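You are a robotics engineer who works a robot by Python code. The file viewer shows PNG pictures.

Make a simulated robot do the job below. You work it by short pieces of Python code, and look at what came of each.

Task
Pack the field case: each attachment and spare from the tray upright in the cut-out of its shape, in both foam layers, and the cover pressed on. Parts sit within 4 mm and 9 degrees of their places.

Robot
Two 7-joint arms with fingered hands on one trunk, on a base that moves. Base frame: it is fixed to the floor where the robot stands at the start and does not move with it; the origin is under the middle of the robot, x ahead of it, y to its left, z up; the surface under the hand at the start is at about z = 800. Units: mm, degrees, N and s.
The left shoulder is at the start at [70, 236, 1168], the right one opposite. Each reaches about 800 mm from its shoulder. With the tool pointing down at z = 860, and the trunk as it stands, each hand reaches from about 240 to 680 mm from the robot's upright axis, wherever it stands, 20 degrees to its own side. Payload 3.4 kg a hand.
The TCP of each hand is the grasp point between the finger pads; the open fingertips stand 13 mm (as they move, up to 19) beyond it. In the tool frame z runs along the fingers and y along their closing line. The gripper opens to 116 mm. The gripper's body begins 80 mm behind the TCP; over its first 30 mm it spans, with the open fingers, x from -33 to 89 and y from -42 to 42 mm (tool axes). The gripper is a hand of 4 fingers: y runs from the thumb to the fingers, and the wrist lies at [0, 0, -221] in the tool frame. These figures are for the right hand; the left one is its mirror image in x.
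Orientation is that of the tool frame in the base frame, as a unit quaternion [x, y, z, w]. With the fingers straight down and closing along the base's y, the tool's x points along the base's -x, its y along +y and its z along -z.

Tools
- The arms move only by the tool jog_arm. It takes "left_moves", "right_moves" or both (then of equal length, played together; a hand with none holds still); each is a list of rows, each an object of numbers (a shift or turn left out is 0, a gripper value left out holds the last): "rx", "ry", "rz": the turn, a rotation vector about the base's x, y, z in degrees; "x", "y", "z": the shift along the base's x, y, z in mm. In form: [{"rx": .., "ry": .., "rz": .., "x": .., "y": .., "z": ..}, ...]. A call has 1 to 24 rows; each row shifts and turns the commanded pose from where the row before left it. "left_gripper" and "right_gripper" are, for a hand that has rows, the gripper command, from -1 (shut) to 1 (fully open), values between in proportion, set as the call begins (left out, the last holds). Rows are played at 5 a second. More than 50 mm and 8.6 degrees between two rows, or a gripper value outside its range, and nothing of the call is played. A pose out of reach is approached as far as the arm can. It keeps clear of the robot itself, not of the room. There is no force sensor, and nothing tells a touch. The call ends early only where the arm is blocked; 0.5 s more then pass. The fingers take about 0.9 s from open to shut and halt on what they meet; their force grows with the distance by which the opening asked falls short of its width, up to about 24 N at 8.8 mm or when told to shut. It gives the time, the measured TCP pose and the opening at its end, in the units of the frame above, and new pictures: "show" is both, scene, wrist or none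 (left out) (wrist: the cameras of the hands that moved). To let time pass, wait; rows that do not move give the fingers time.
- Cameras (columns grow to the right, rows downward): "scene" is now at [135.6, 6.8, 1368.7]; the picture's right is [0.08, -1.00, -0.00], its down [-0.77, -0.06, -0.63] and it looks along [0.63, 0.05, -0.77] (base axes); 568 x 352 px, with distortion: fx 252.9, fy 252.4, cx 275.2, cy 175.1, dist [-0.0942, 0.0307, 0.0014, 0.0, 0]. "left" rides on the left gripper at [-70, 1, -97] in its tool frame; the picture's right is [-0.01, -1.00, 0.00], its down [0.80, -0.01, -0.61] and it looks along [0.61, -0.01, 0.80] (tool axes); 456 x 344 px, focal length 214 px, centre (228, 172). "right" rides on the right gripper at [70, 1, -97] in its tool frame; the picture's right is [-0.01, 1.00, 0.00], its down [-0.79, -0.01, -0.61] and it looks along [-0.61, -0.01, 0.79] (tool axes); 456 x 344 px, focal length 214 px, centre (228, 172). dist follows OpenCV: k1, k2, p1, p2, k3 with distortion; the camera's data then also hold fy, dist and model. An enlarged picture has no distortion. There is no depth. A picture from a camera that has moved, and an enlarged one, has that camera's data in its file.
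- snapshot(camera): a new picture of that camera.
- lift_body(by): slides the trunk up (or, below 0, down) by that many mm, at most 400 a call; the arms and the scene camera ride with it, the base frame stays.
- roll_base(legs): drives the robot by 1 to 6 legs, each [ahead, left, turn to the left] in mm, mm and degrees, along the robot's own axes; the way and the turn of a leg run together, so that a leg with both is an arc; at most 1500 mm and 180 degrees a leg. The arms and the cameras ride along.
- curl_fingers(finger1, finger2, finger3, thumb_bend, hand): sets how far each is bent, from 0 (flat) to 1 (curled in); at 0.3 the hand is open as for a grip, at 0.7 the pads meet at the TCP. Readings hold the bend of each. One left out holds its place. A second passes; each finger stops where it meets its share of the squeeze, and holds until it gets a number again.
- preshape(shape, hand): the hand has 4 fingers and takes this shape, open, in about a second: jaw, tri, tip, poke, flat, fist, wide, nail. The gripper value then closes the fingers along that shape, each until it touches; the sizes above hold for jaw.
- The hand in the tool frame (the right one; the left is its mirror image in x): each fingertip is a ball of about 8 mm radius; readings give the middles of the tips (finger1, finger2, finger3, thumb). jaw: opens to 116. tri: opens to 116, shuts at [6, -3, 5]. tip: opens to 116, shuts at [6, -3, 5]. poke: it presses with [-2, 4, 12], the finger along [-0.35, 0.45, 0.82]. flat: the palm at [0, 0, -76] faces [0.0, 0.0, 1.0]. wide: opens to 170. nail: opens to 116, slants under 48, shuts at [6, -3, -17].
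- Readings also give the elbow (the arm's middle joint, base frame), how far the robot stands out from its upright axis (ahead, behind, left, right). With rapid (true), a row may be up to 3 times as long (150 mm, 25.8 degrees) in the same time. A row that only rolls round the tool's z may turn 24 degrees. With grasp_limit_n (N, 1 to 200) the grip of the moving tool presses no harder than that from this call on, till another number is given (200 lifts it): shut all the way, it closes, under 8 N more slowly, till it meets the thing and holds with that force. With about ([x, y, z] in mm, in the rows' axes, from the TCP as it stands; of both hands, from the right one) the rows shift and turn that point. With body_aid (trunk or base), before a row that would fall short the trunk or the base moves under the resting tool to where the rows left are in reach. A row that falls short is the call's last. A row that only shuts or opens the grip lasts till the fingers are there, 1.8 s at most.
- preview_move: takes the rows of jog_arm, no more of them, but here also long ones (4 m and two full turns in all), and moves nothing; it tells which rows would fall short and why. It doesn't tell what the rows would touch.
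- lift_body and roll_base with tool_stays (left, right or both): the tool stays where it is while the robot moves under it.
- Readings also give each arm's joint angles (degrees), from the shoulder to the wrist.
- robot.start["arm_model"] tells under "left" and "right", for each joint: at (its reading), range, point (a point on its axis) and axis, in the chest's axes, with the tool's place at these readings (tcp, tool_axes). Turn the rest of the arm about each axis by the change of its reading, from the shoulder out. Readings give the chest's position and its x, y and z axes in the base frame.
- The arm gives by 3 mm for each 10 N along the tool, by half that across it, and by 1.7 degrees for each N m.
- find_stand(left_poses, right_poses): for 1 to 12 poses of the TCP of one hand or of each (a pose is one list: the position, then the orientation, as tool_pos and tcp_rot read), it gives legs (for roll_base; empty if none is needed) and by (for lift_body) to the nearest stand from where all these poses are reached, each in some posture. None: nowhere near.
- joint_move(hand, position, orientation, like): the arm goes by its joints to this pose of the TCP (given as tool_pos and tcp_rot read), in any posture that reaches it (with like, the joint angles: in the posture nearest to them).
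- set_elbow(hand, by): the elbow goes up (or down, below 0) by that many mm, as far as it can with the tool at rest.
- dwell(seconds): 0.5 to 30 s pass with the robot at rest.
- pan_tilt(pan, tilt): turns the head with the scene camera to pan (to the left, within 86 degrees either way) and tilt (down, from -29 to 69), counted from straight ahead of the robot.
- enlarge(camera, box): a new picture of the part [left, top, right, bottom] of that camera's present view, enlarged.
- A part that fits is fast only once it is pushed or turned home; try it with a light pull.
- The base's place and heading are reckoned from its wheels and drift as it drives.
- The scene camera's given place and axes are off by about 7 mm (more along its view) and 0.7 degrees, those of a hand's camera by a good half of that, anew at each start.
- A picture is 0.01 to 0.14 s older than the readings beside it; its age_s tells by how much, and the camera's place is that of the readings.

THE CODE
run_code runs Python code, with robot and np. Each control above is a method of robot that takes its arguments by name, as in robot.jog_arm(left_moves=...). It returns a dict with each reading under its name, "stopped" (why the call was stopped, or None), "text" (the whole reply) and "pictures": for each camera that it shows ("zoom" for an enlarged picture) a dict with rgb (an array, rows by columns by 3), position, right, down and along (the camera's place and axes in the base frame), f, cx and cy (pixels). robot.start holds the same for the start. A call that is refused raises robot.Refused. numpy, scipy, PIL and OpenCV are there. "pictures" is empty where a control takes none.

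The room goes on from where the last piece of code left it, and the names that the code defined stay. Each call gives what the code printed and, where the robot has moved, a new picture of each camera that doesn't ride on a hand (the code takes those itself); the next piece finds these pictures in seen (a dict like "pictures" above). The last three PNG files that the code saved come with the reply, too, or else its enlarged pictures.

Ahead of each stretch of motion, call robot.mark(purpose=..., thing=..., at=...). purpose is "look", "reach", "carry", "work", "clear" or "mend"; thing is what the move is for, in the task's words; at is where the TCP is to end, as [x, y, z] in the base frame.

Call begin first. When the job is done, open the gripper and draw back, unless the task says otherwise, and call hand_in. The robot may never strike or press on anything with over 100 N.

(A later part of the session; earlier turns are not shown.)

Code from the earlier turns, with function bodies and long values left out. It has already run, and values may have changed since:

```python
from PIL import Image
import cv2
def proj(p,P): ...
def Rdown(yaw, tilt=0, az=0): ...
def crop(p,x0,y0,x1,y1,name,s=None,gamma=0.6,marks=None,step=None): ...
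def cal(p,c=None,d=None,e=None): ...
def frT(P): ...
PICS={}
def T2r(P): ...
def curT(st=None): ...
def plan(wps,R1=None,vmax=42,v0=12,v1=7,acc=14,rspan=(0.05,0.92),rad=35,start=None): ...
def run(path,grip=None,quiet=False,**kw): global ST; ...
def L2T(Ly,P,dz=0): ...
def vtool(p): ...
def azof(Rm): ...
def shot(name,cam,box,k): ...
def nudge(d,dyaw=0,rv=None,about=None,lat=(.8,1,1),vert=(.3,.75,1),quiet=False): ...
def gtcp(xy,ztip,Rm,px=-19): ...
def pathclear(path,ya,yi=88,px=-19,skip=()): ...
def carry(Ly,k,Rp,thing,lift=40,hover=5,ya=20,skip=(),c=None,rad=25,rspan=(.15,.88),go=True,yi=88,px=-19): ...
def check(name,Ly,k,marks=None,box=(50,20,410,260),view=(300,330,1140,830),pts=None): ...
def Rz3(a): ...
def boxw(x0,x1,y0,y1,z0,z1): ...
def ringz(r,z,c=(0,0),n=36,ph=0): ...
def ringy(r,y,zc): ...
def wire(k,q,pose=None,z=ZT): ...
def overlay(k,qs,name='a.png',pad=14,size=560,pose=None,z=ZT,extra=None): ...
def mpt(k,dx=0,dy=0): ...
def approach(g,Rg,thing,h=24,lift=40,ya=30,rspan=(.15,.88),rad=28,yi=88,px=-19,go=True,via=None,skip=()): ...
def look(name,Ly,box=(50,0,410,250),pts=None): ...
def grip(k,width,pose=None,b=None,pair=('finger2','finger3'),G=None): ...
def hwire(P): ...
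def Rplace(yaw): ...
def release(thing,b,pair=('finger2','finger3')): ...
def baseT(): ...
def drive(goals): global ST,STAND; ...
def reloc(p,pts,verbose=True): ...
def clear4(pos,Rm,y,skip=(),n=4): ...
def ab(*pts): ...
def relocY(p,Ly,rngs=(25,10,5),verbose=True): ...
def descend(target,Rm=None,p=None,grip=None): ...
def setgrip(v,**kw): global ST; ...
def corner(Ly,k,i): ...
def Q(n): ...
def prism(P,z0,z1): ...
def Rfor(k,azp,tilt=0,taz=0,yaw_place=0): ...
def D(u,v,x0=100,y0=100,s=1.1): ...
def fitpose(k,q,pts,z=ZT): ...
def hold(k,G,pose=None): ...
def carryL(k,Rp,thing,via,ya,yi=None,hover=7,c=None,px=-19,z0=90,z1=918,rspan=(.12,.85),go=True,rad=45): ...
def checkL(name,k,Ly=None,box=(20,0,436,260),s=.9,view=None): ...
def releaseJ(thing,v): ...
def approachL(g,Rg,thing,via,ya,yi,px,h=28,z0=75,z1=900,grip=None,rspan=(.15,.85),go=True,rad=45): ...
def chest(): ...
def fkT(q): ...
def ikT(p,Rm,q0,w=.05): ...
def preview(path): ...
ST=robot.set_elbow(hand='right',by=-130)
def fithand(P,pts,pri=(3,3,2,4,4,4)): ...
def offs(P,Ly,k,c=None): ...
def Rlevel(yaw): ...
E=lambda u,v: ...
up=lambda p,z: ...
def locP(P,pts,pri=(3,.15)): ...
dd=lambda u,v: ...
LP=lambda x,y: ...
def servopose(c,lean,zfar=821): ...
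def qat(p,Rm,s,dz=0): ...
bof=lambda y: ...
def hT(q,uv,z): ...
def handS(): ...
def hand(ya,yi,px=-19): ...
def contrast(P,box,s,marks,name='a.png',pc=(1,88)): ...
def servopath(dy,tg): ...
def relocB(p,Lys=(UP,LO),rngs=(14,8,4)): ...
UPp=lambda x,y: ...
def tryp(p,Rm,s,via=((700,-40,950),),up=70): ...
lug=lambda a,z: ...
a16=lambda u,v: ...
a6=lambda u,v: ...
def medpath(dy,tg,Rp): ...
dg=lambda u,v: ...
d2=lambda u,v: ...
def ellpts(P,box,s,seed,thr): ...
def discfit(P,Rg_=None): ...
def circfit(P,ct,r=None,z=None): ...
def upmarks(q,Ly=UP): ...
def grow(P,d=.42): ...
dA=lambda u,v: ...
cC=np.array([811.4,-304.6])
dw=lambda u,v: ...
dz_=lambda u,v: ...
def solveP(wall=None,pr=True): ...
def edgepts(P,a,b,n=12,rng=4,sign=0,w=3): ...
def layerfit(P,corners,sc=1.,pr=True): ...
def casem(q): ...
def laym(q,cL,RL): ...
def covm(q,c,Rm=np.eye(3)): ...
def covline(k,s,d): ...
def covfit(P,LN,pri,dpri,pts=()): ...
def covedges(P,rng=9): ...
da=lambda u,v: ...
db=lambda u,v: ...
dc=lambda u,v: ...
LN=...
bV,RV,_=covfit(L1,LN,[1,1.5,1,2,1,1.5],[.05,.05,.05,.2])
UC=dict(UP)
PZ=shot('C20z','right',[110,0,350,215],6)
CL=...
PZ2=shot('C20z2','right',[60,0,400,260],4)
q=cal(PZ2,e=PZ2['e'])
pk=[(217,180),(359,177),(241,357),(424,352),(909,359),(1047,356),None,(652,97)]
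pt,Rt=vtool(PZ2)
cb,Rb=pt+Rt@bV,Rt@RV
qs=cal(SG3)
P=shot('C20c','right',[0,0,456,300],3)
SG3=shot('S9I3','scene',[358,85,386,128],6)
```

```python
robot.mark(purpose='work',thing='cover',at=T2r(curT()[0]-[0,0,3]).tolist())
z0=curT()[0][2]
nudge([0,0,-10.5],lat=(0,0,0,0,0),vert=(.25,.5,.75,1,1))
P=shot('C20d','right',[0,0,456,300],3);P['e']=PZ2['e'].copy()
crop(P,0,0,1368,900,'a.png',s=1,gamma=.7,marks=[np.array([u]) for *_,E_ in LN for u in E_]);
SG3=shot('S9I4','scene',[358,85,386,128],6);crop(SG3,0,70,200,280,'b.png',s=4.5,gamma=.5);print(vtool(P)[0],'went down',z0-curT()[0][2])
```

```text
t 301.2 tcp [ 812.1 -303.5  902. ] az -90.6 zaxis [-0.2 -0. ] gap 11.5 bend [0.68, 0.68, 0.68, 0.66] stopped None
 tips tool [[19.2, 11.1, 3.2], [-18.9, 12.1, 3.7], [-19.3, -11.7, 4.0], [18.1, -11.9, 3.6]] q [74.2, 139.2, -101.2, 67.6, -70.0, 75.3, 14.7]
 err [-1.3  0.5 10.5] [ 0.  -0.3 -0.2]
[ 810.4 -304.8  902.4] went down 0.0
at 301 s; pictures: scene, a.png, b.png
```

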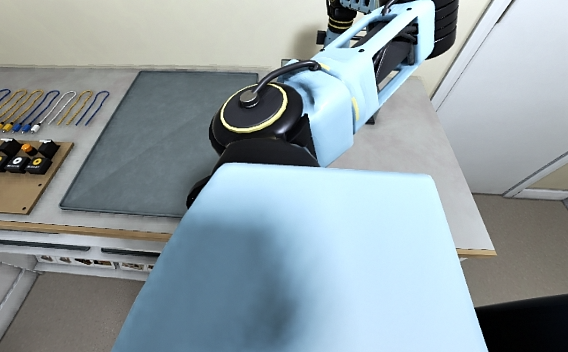

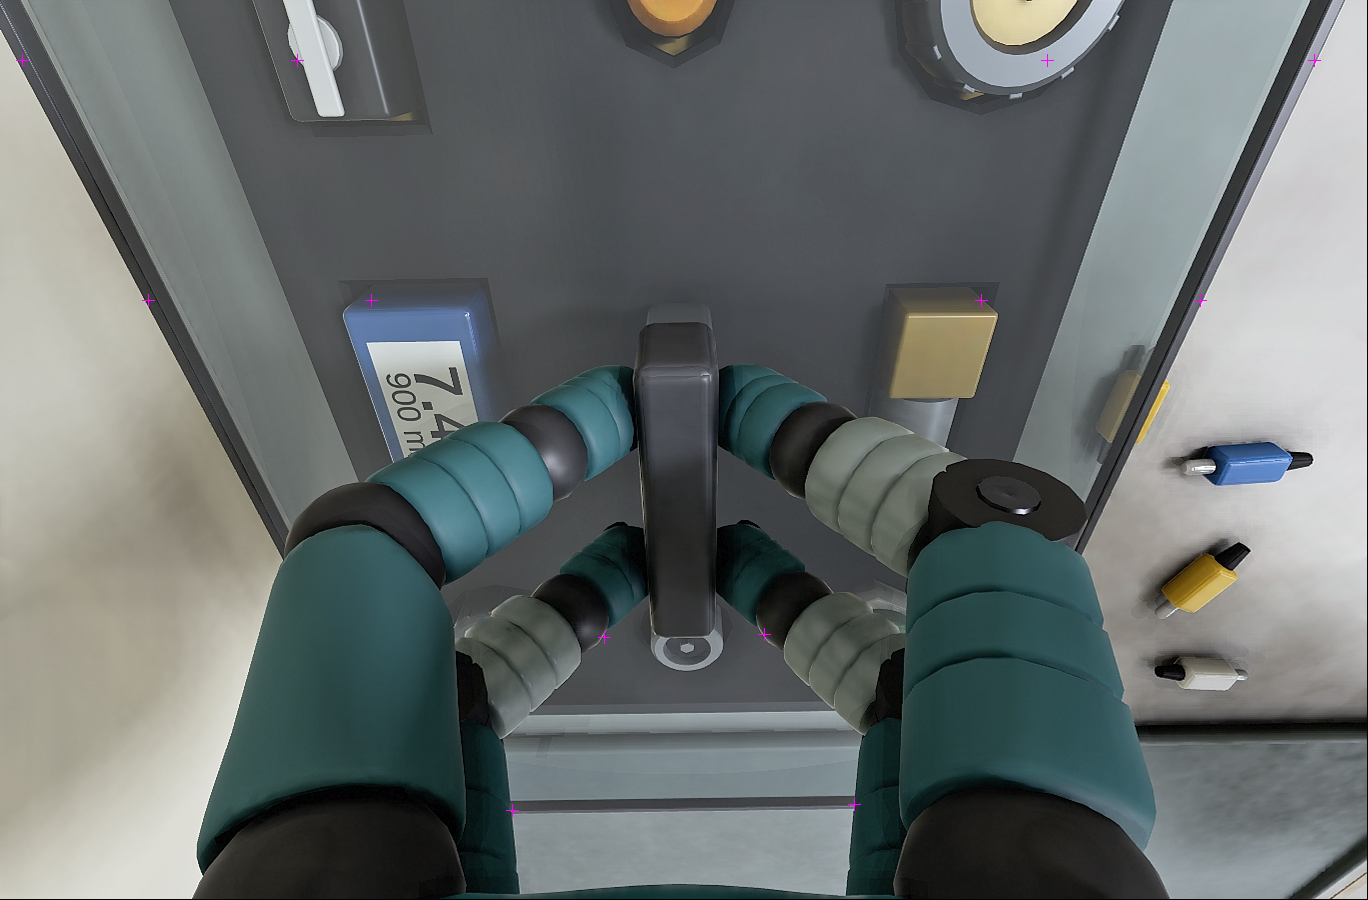

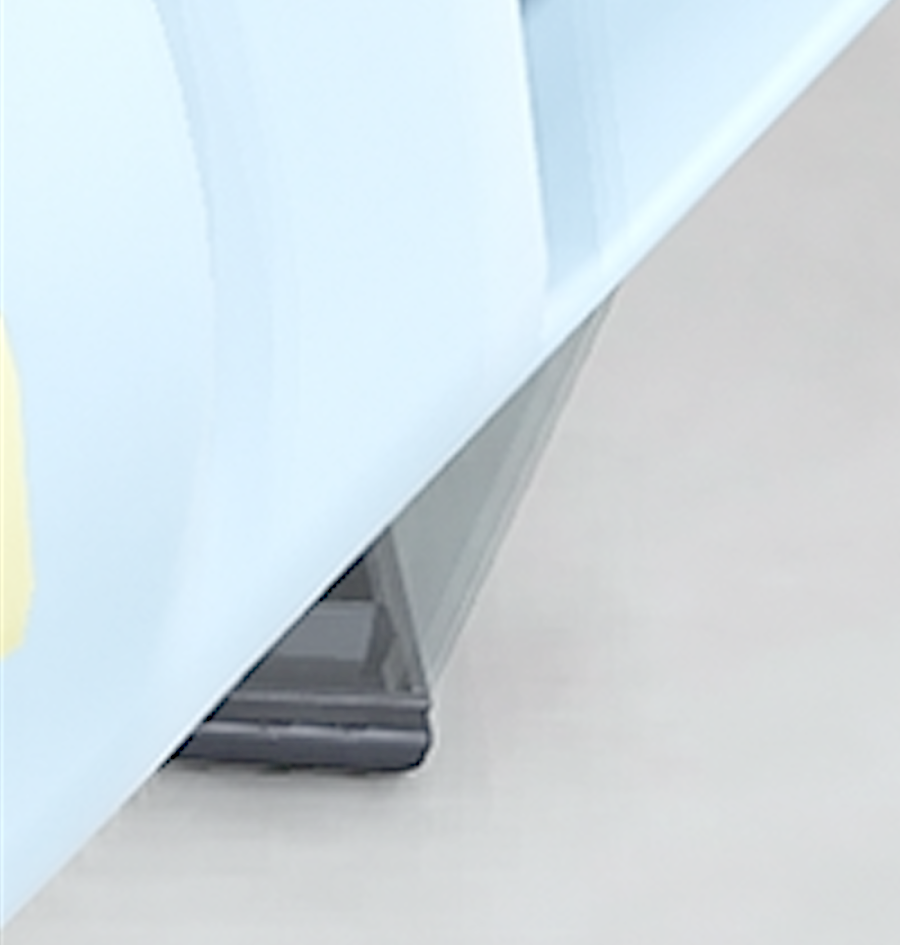

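```python
Pd=P
nudge([0,0,12],lat=(0,0,0,0),vert=(.4,.72,.9,1))
P=shot('C20e','right',[0,0,456,300],3);P['e']=PZ2['e'].copy()
SG4=shot('S9I5','scene',[358,85,386,128],6)
Image.fromarray(np.hstack([crop(s_,20,170,130,260,None,s=6,gamma=.5) for s_ in (SG3,SG4)])).save('b.png')
crop(P,0,0,1368,900,'a.png',s=1,gamma=.7,marks=[np.array([u]) for *_,E_ in LN for u in E_]);print(vtool(P)[0])
def track(A,B,u,v,r=22,s=14):
    g=lambda p:cv2.cvtColor(p['rgb'],cv2.COLOR_RGB2GRAY).astype(np.float32)
    a=g(A)[v-r:v+r,u-r:u+r];b=g(B)[v-r-s:v+r+s,u-r-s:u+r+s];m=cv2.matchTemplate(b,a,cv2.TM_CCOEFF_NORMED);j,i=np.unravel_index(m.argmax(),m.shape)
    sub=lambda l,c,r_:(l-r_)/(2*(l-2*c+r_))
    return np.round([i-s+(sub(*m[j,i-1:i+2]) if 0<i<2*s else 0),j-s+(sub(*m[j-1:j+2,i]) if 0<j<2*s else 0)],1)
for n,u,v in (('battery label',368,342),('motor',975,395),('servo horn',330,112),('roller hub',687,648),('blue plug',1205,467),('handle end',655,368)): print(n,track(Pd,P,u,v))
```

```text
t 302.4 tcp [ 810.6 -303.8  902.6] az -90.4 zaxis [-0.5 -0. ] gap 11.4 bend [0.68, 0.68, 0.68, 0.66] stopped None
 tips tool [[19.1, 11.5, 3.9], [-18.9, 12.1, 3.7], [-19.3, -11.7, 4.0], [18.1, -11.9, 3.6]] q [73.5, 139.8, -100.7, 68.3, -69.6, 75.8, 14.7]
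 err [ -1.5  -0.3 -11.4] [-0.   0.3  0.2]
[ 810.  -304.5  903. ]
battery label [ 0.6 -0.5]
motor [-2.3 -2.3]
servo horn [ 1.8 -0.6]
roller hub [-0.8 -2.1]
blue plug [-6.8 -2.4]
handle end [ 2.6 -2.2]
at 302 s; pictures: scene, b.png, a.png
```

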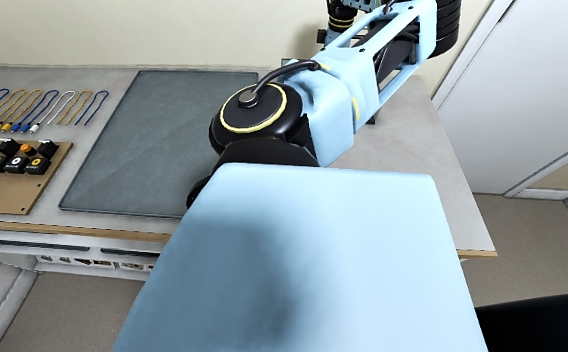

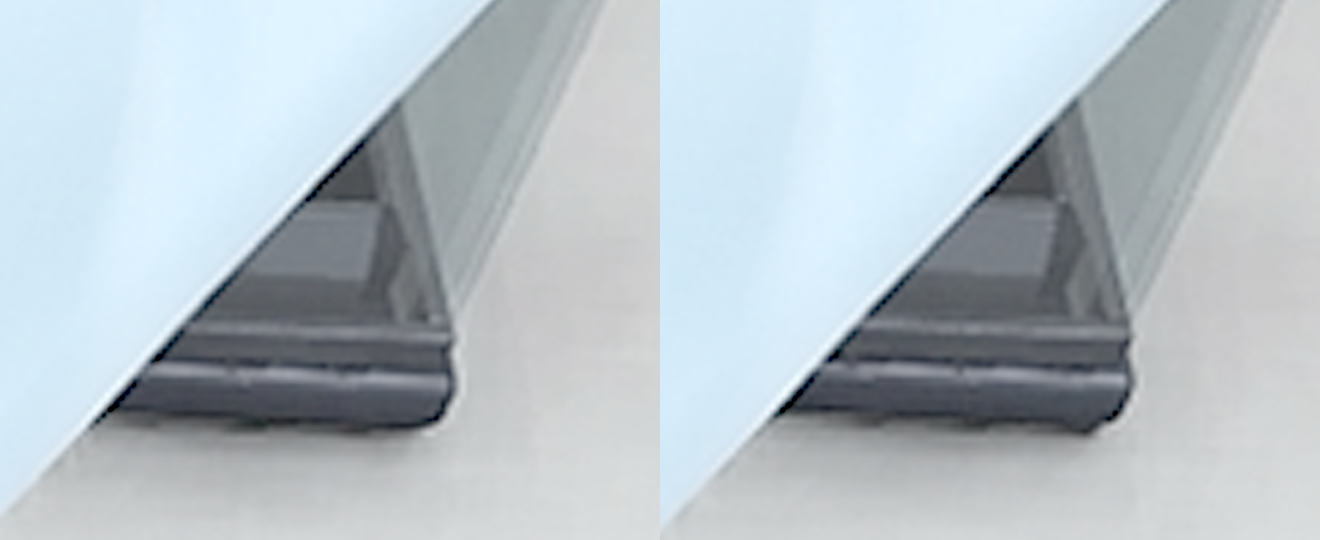

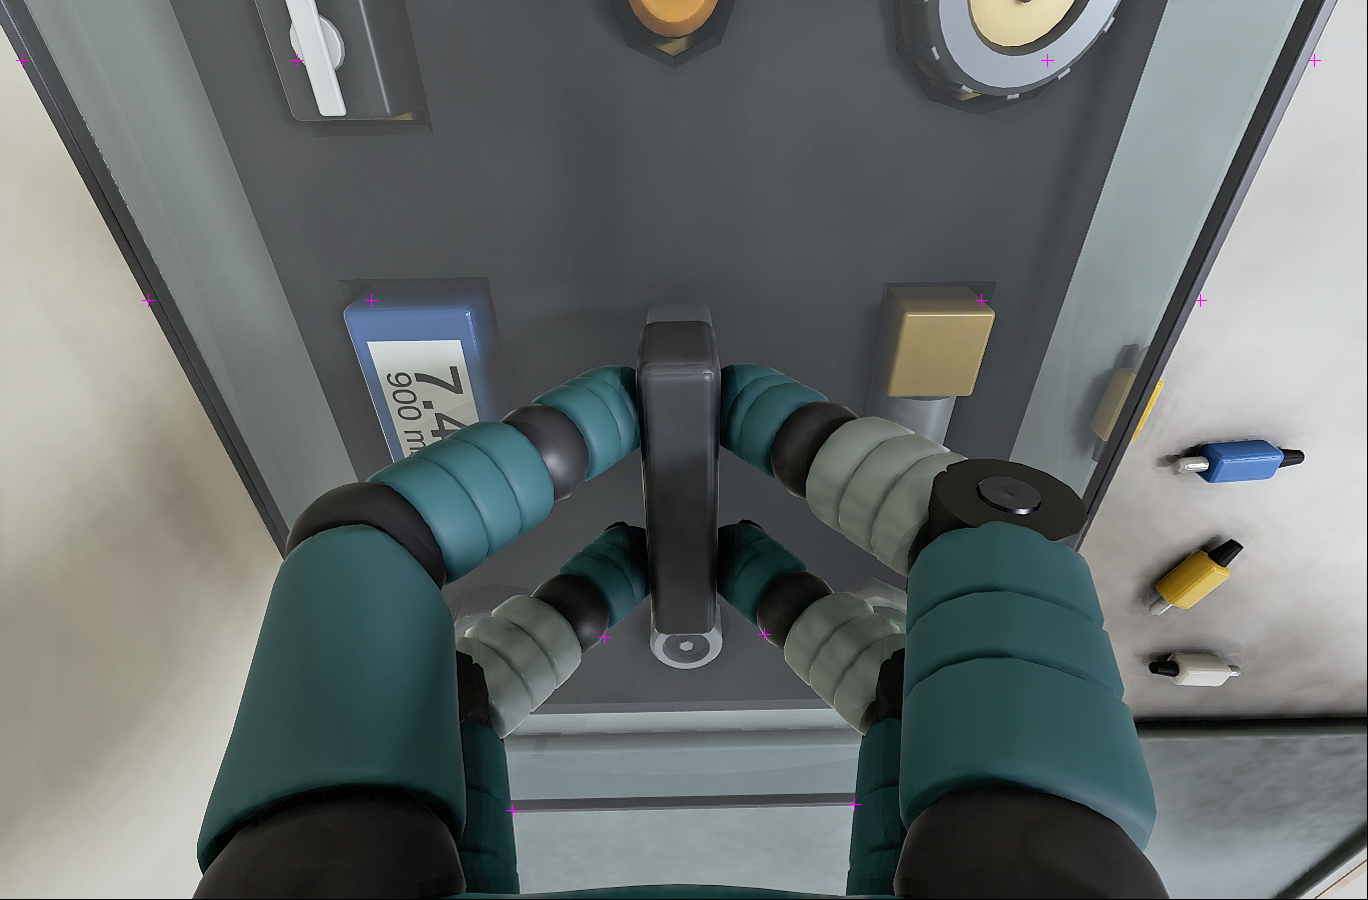

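```python
fin=np.array([690,40,1010.]);robot.mark(purpose='clear',thing='cover',at=T2r(fin).tolist())
setgrip(-.3)
p0,R0=curT();path=plan([p0+[0,0,75],[790,-170,1000],fin],Rdown(-90),v0=8,v1=8,acc=13,vmax=46,rad=45);preview(path)
run(path[:4]+path[4:])
SL=shot('S9F','scene',[275,45,390,132],6);crop(SL,0,0,690,522,'a.png',s=1.9,gamma=.7)
ST_=shot('S9T','scene',[40,50,300,225],3);crop(ST_,0,0,780,525,'b.png',s=1.6,gamma=.7);
```

```text
t 303.7 tcp [ 811.  -304.   903.9] az -90.5 zaxis [-0.5 -0. ] gap 41.3 bend [0.56, 0.56, 0.56, 0.56] stopped None
 tips tool [[19.4, 28.1, 3.2], [-18.8, 28.2, 4.7], [-19.2, -27.0, 4.1], [18.1, -27.8, 5.1]] q [73.4, 139.6, -100.6, 68.0, -69.6, 76.0, 14.6]
13 rows; every row is in reach
t 306.8 tcp [ 689.2   39.2 1009.2] az -90.0 zaxis [-0.3  0.3] gap 41.4 bend [0.56, 0.56, 0.56, 0.56] stopped None
 tips tool [[19.4, 28.1, 3.2], [-18.8, 28.2, 4.7], [-19.2, -27.0, 4.1], [18.1, -27.8, 5.1]] q [46.5, 120.5, -52.3, 95.8, -69.4, 86.2, 71.4]
 err [-0.8 -0.8 -0.8] [0.3 0.3 0. ]
at 307 s; pictures: scene, a.png, b.png
```

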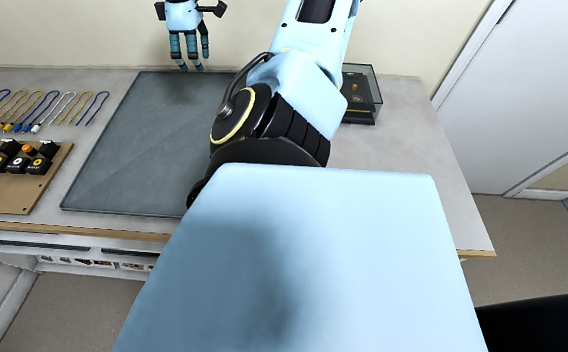

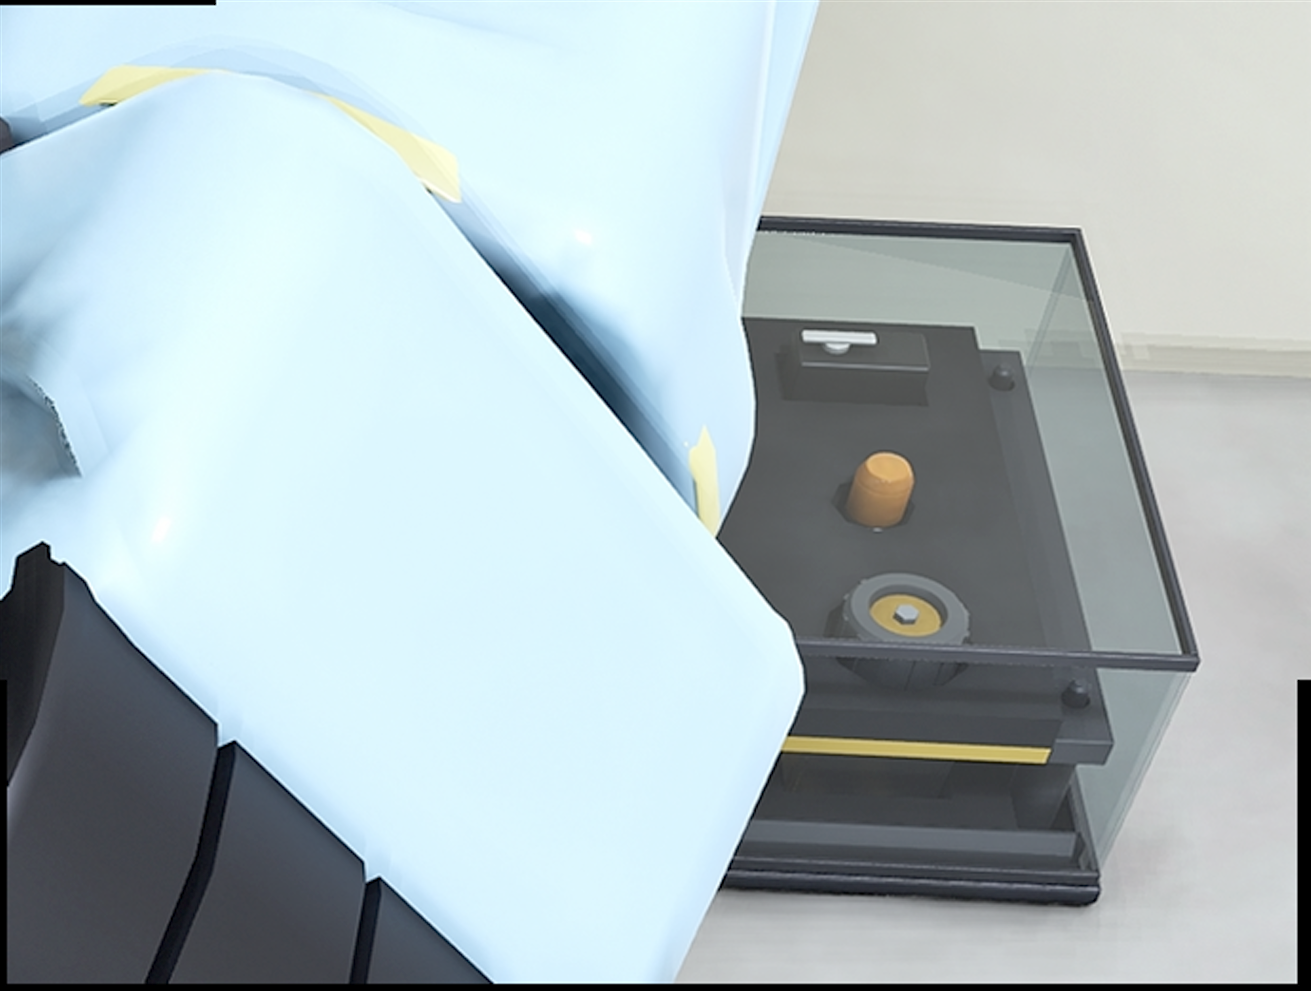

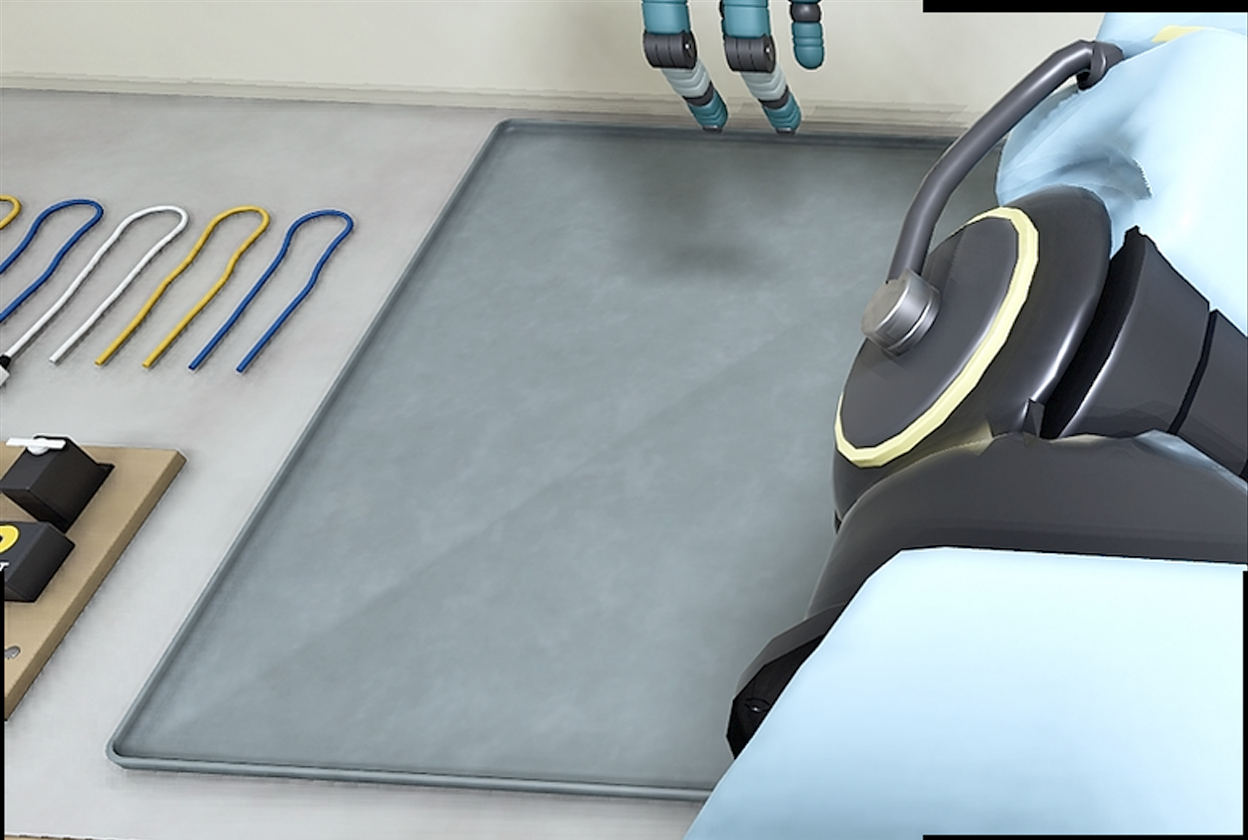

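```python
robot.mark(purpose='clear',thing='cover',at=ST['right_tool_pos']);setgrip(1)
SL['e']=np.zeros(6);qs=cal(SL)
for n,X,uv in (('top near right',[cC[0]-96,cC[1]-144,886.8],(1199,660)),('top far right',[cC[0]+96,cC[1]-144,886.8],(1083,228)),('bottom near right',[cC[0]-96,cC[1]-144,809.4],(1096,878))): print(n,proj(qs,frT(np.array([X])))[0]*1.9-uv)
Pe=PICS['C20e'];Pe['e']=PZ2['e'].copy()
locP(Pe,[(L2T(UC,a)[0],u) for a,u in (((69.3,-58.8),(315,136)),((46.6,-58.8),(433,134)),((74.4,-31.5),(339,281)),((41.7,-31.5),(489,277)),((-45.4,-28.3),(884,284)),((-70.1,-28.3),(996,281)),((.1,-68.3),(674,68)))],pri=(2,.2))
pt,Rt=vtool(Pe);print('cover bottom centre - case',pt+Rt@bV-np.r_[cC,0],'yaw %.2f'%azof(Rt@RV),'tilt',np.degrees((Rt@RV)[:2,2]))
F=shot('F','right',[0,0,456,300],3);crop(F,0,0,1368,900,'a.png',s=.9);
```

```text
t 307.8 tcp [ 689.5   39.2 1009.2] az -90.0 zaxis [-0.4  0.4] gap 115.7 bend [0.3, 0.3, 0.3, 0.23] stopped None
 tips tool [[19.4, 66.5, 5.2], [-19.0, 65.9, 4.8], [-18.8, -65.4, 5.4], [18.2, -65.6, 4.7]] q [46.6, 120.5, -52.4, 95.7, -69.4, 86.2, 71.3]
top near right [5.7 2.7]
top far right [ 1.7 -4.2]
bottom near right [4.9 7.9]
e [ 0.6 -0.4 -2.   0.  -0.   0.1] res [ 0.7 -0.1  0.7 -0.6 -0.9 -0.2 -1.1  0.6  0.4 -0.1 -0.   0.5  0.1  0. ]
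vision tcp [ 811.3 -305.4  903.4] az -90.4
cover bottom centre - case [  0.1   1.1 810.1] yaw -0.20 tilt [-0.1  0.2]
at 308 s; pictures: scene, a.png
```

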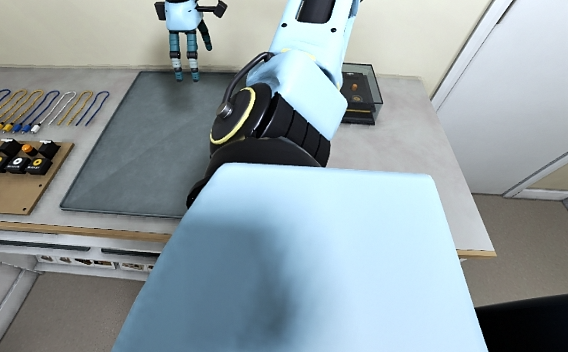

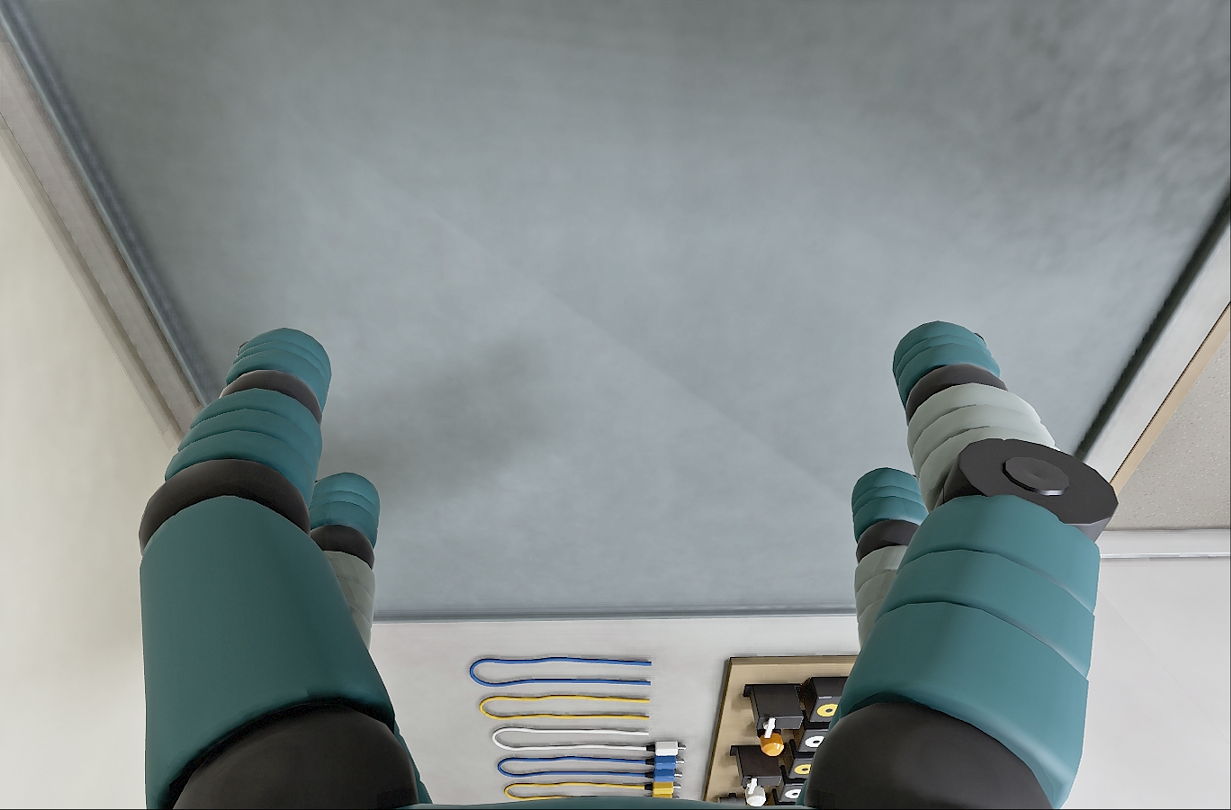

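Request:
hand_in()

```text
Handed in.
```

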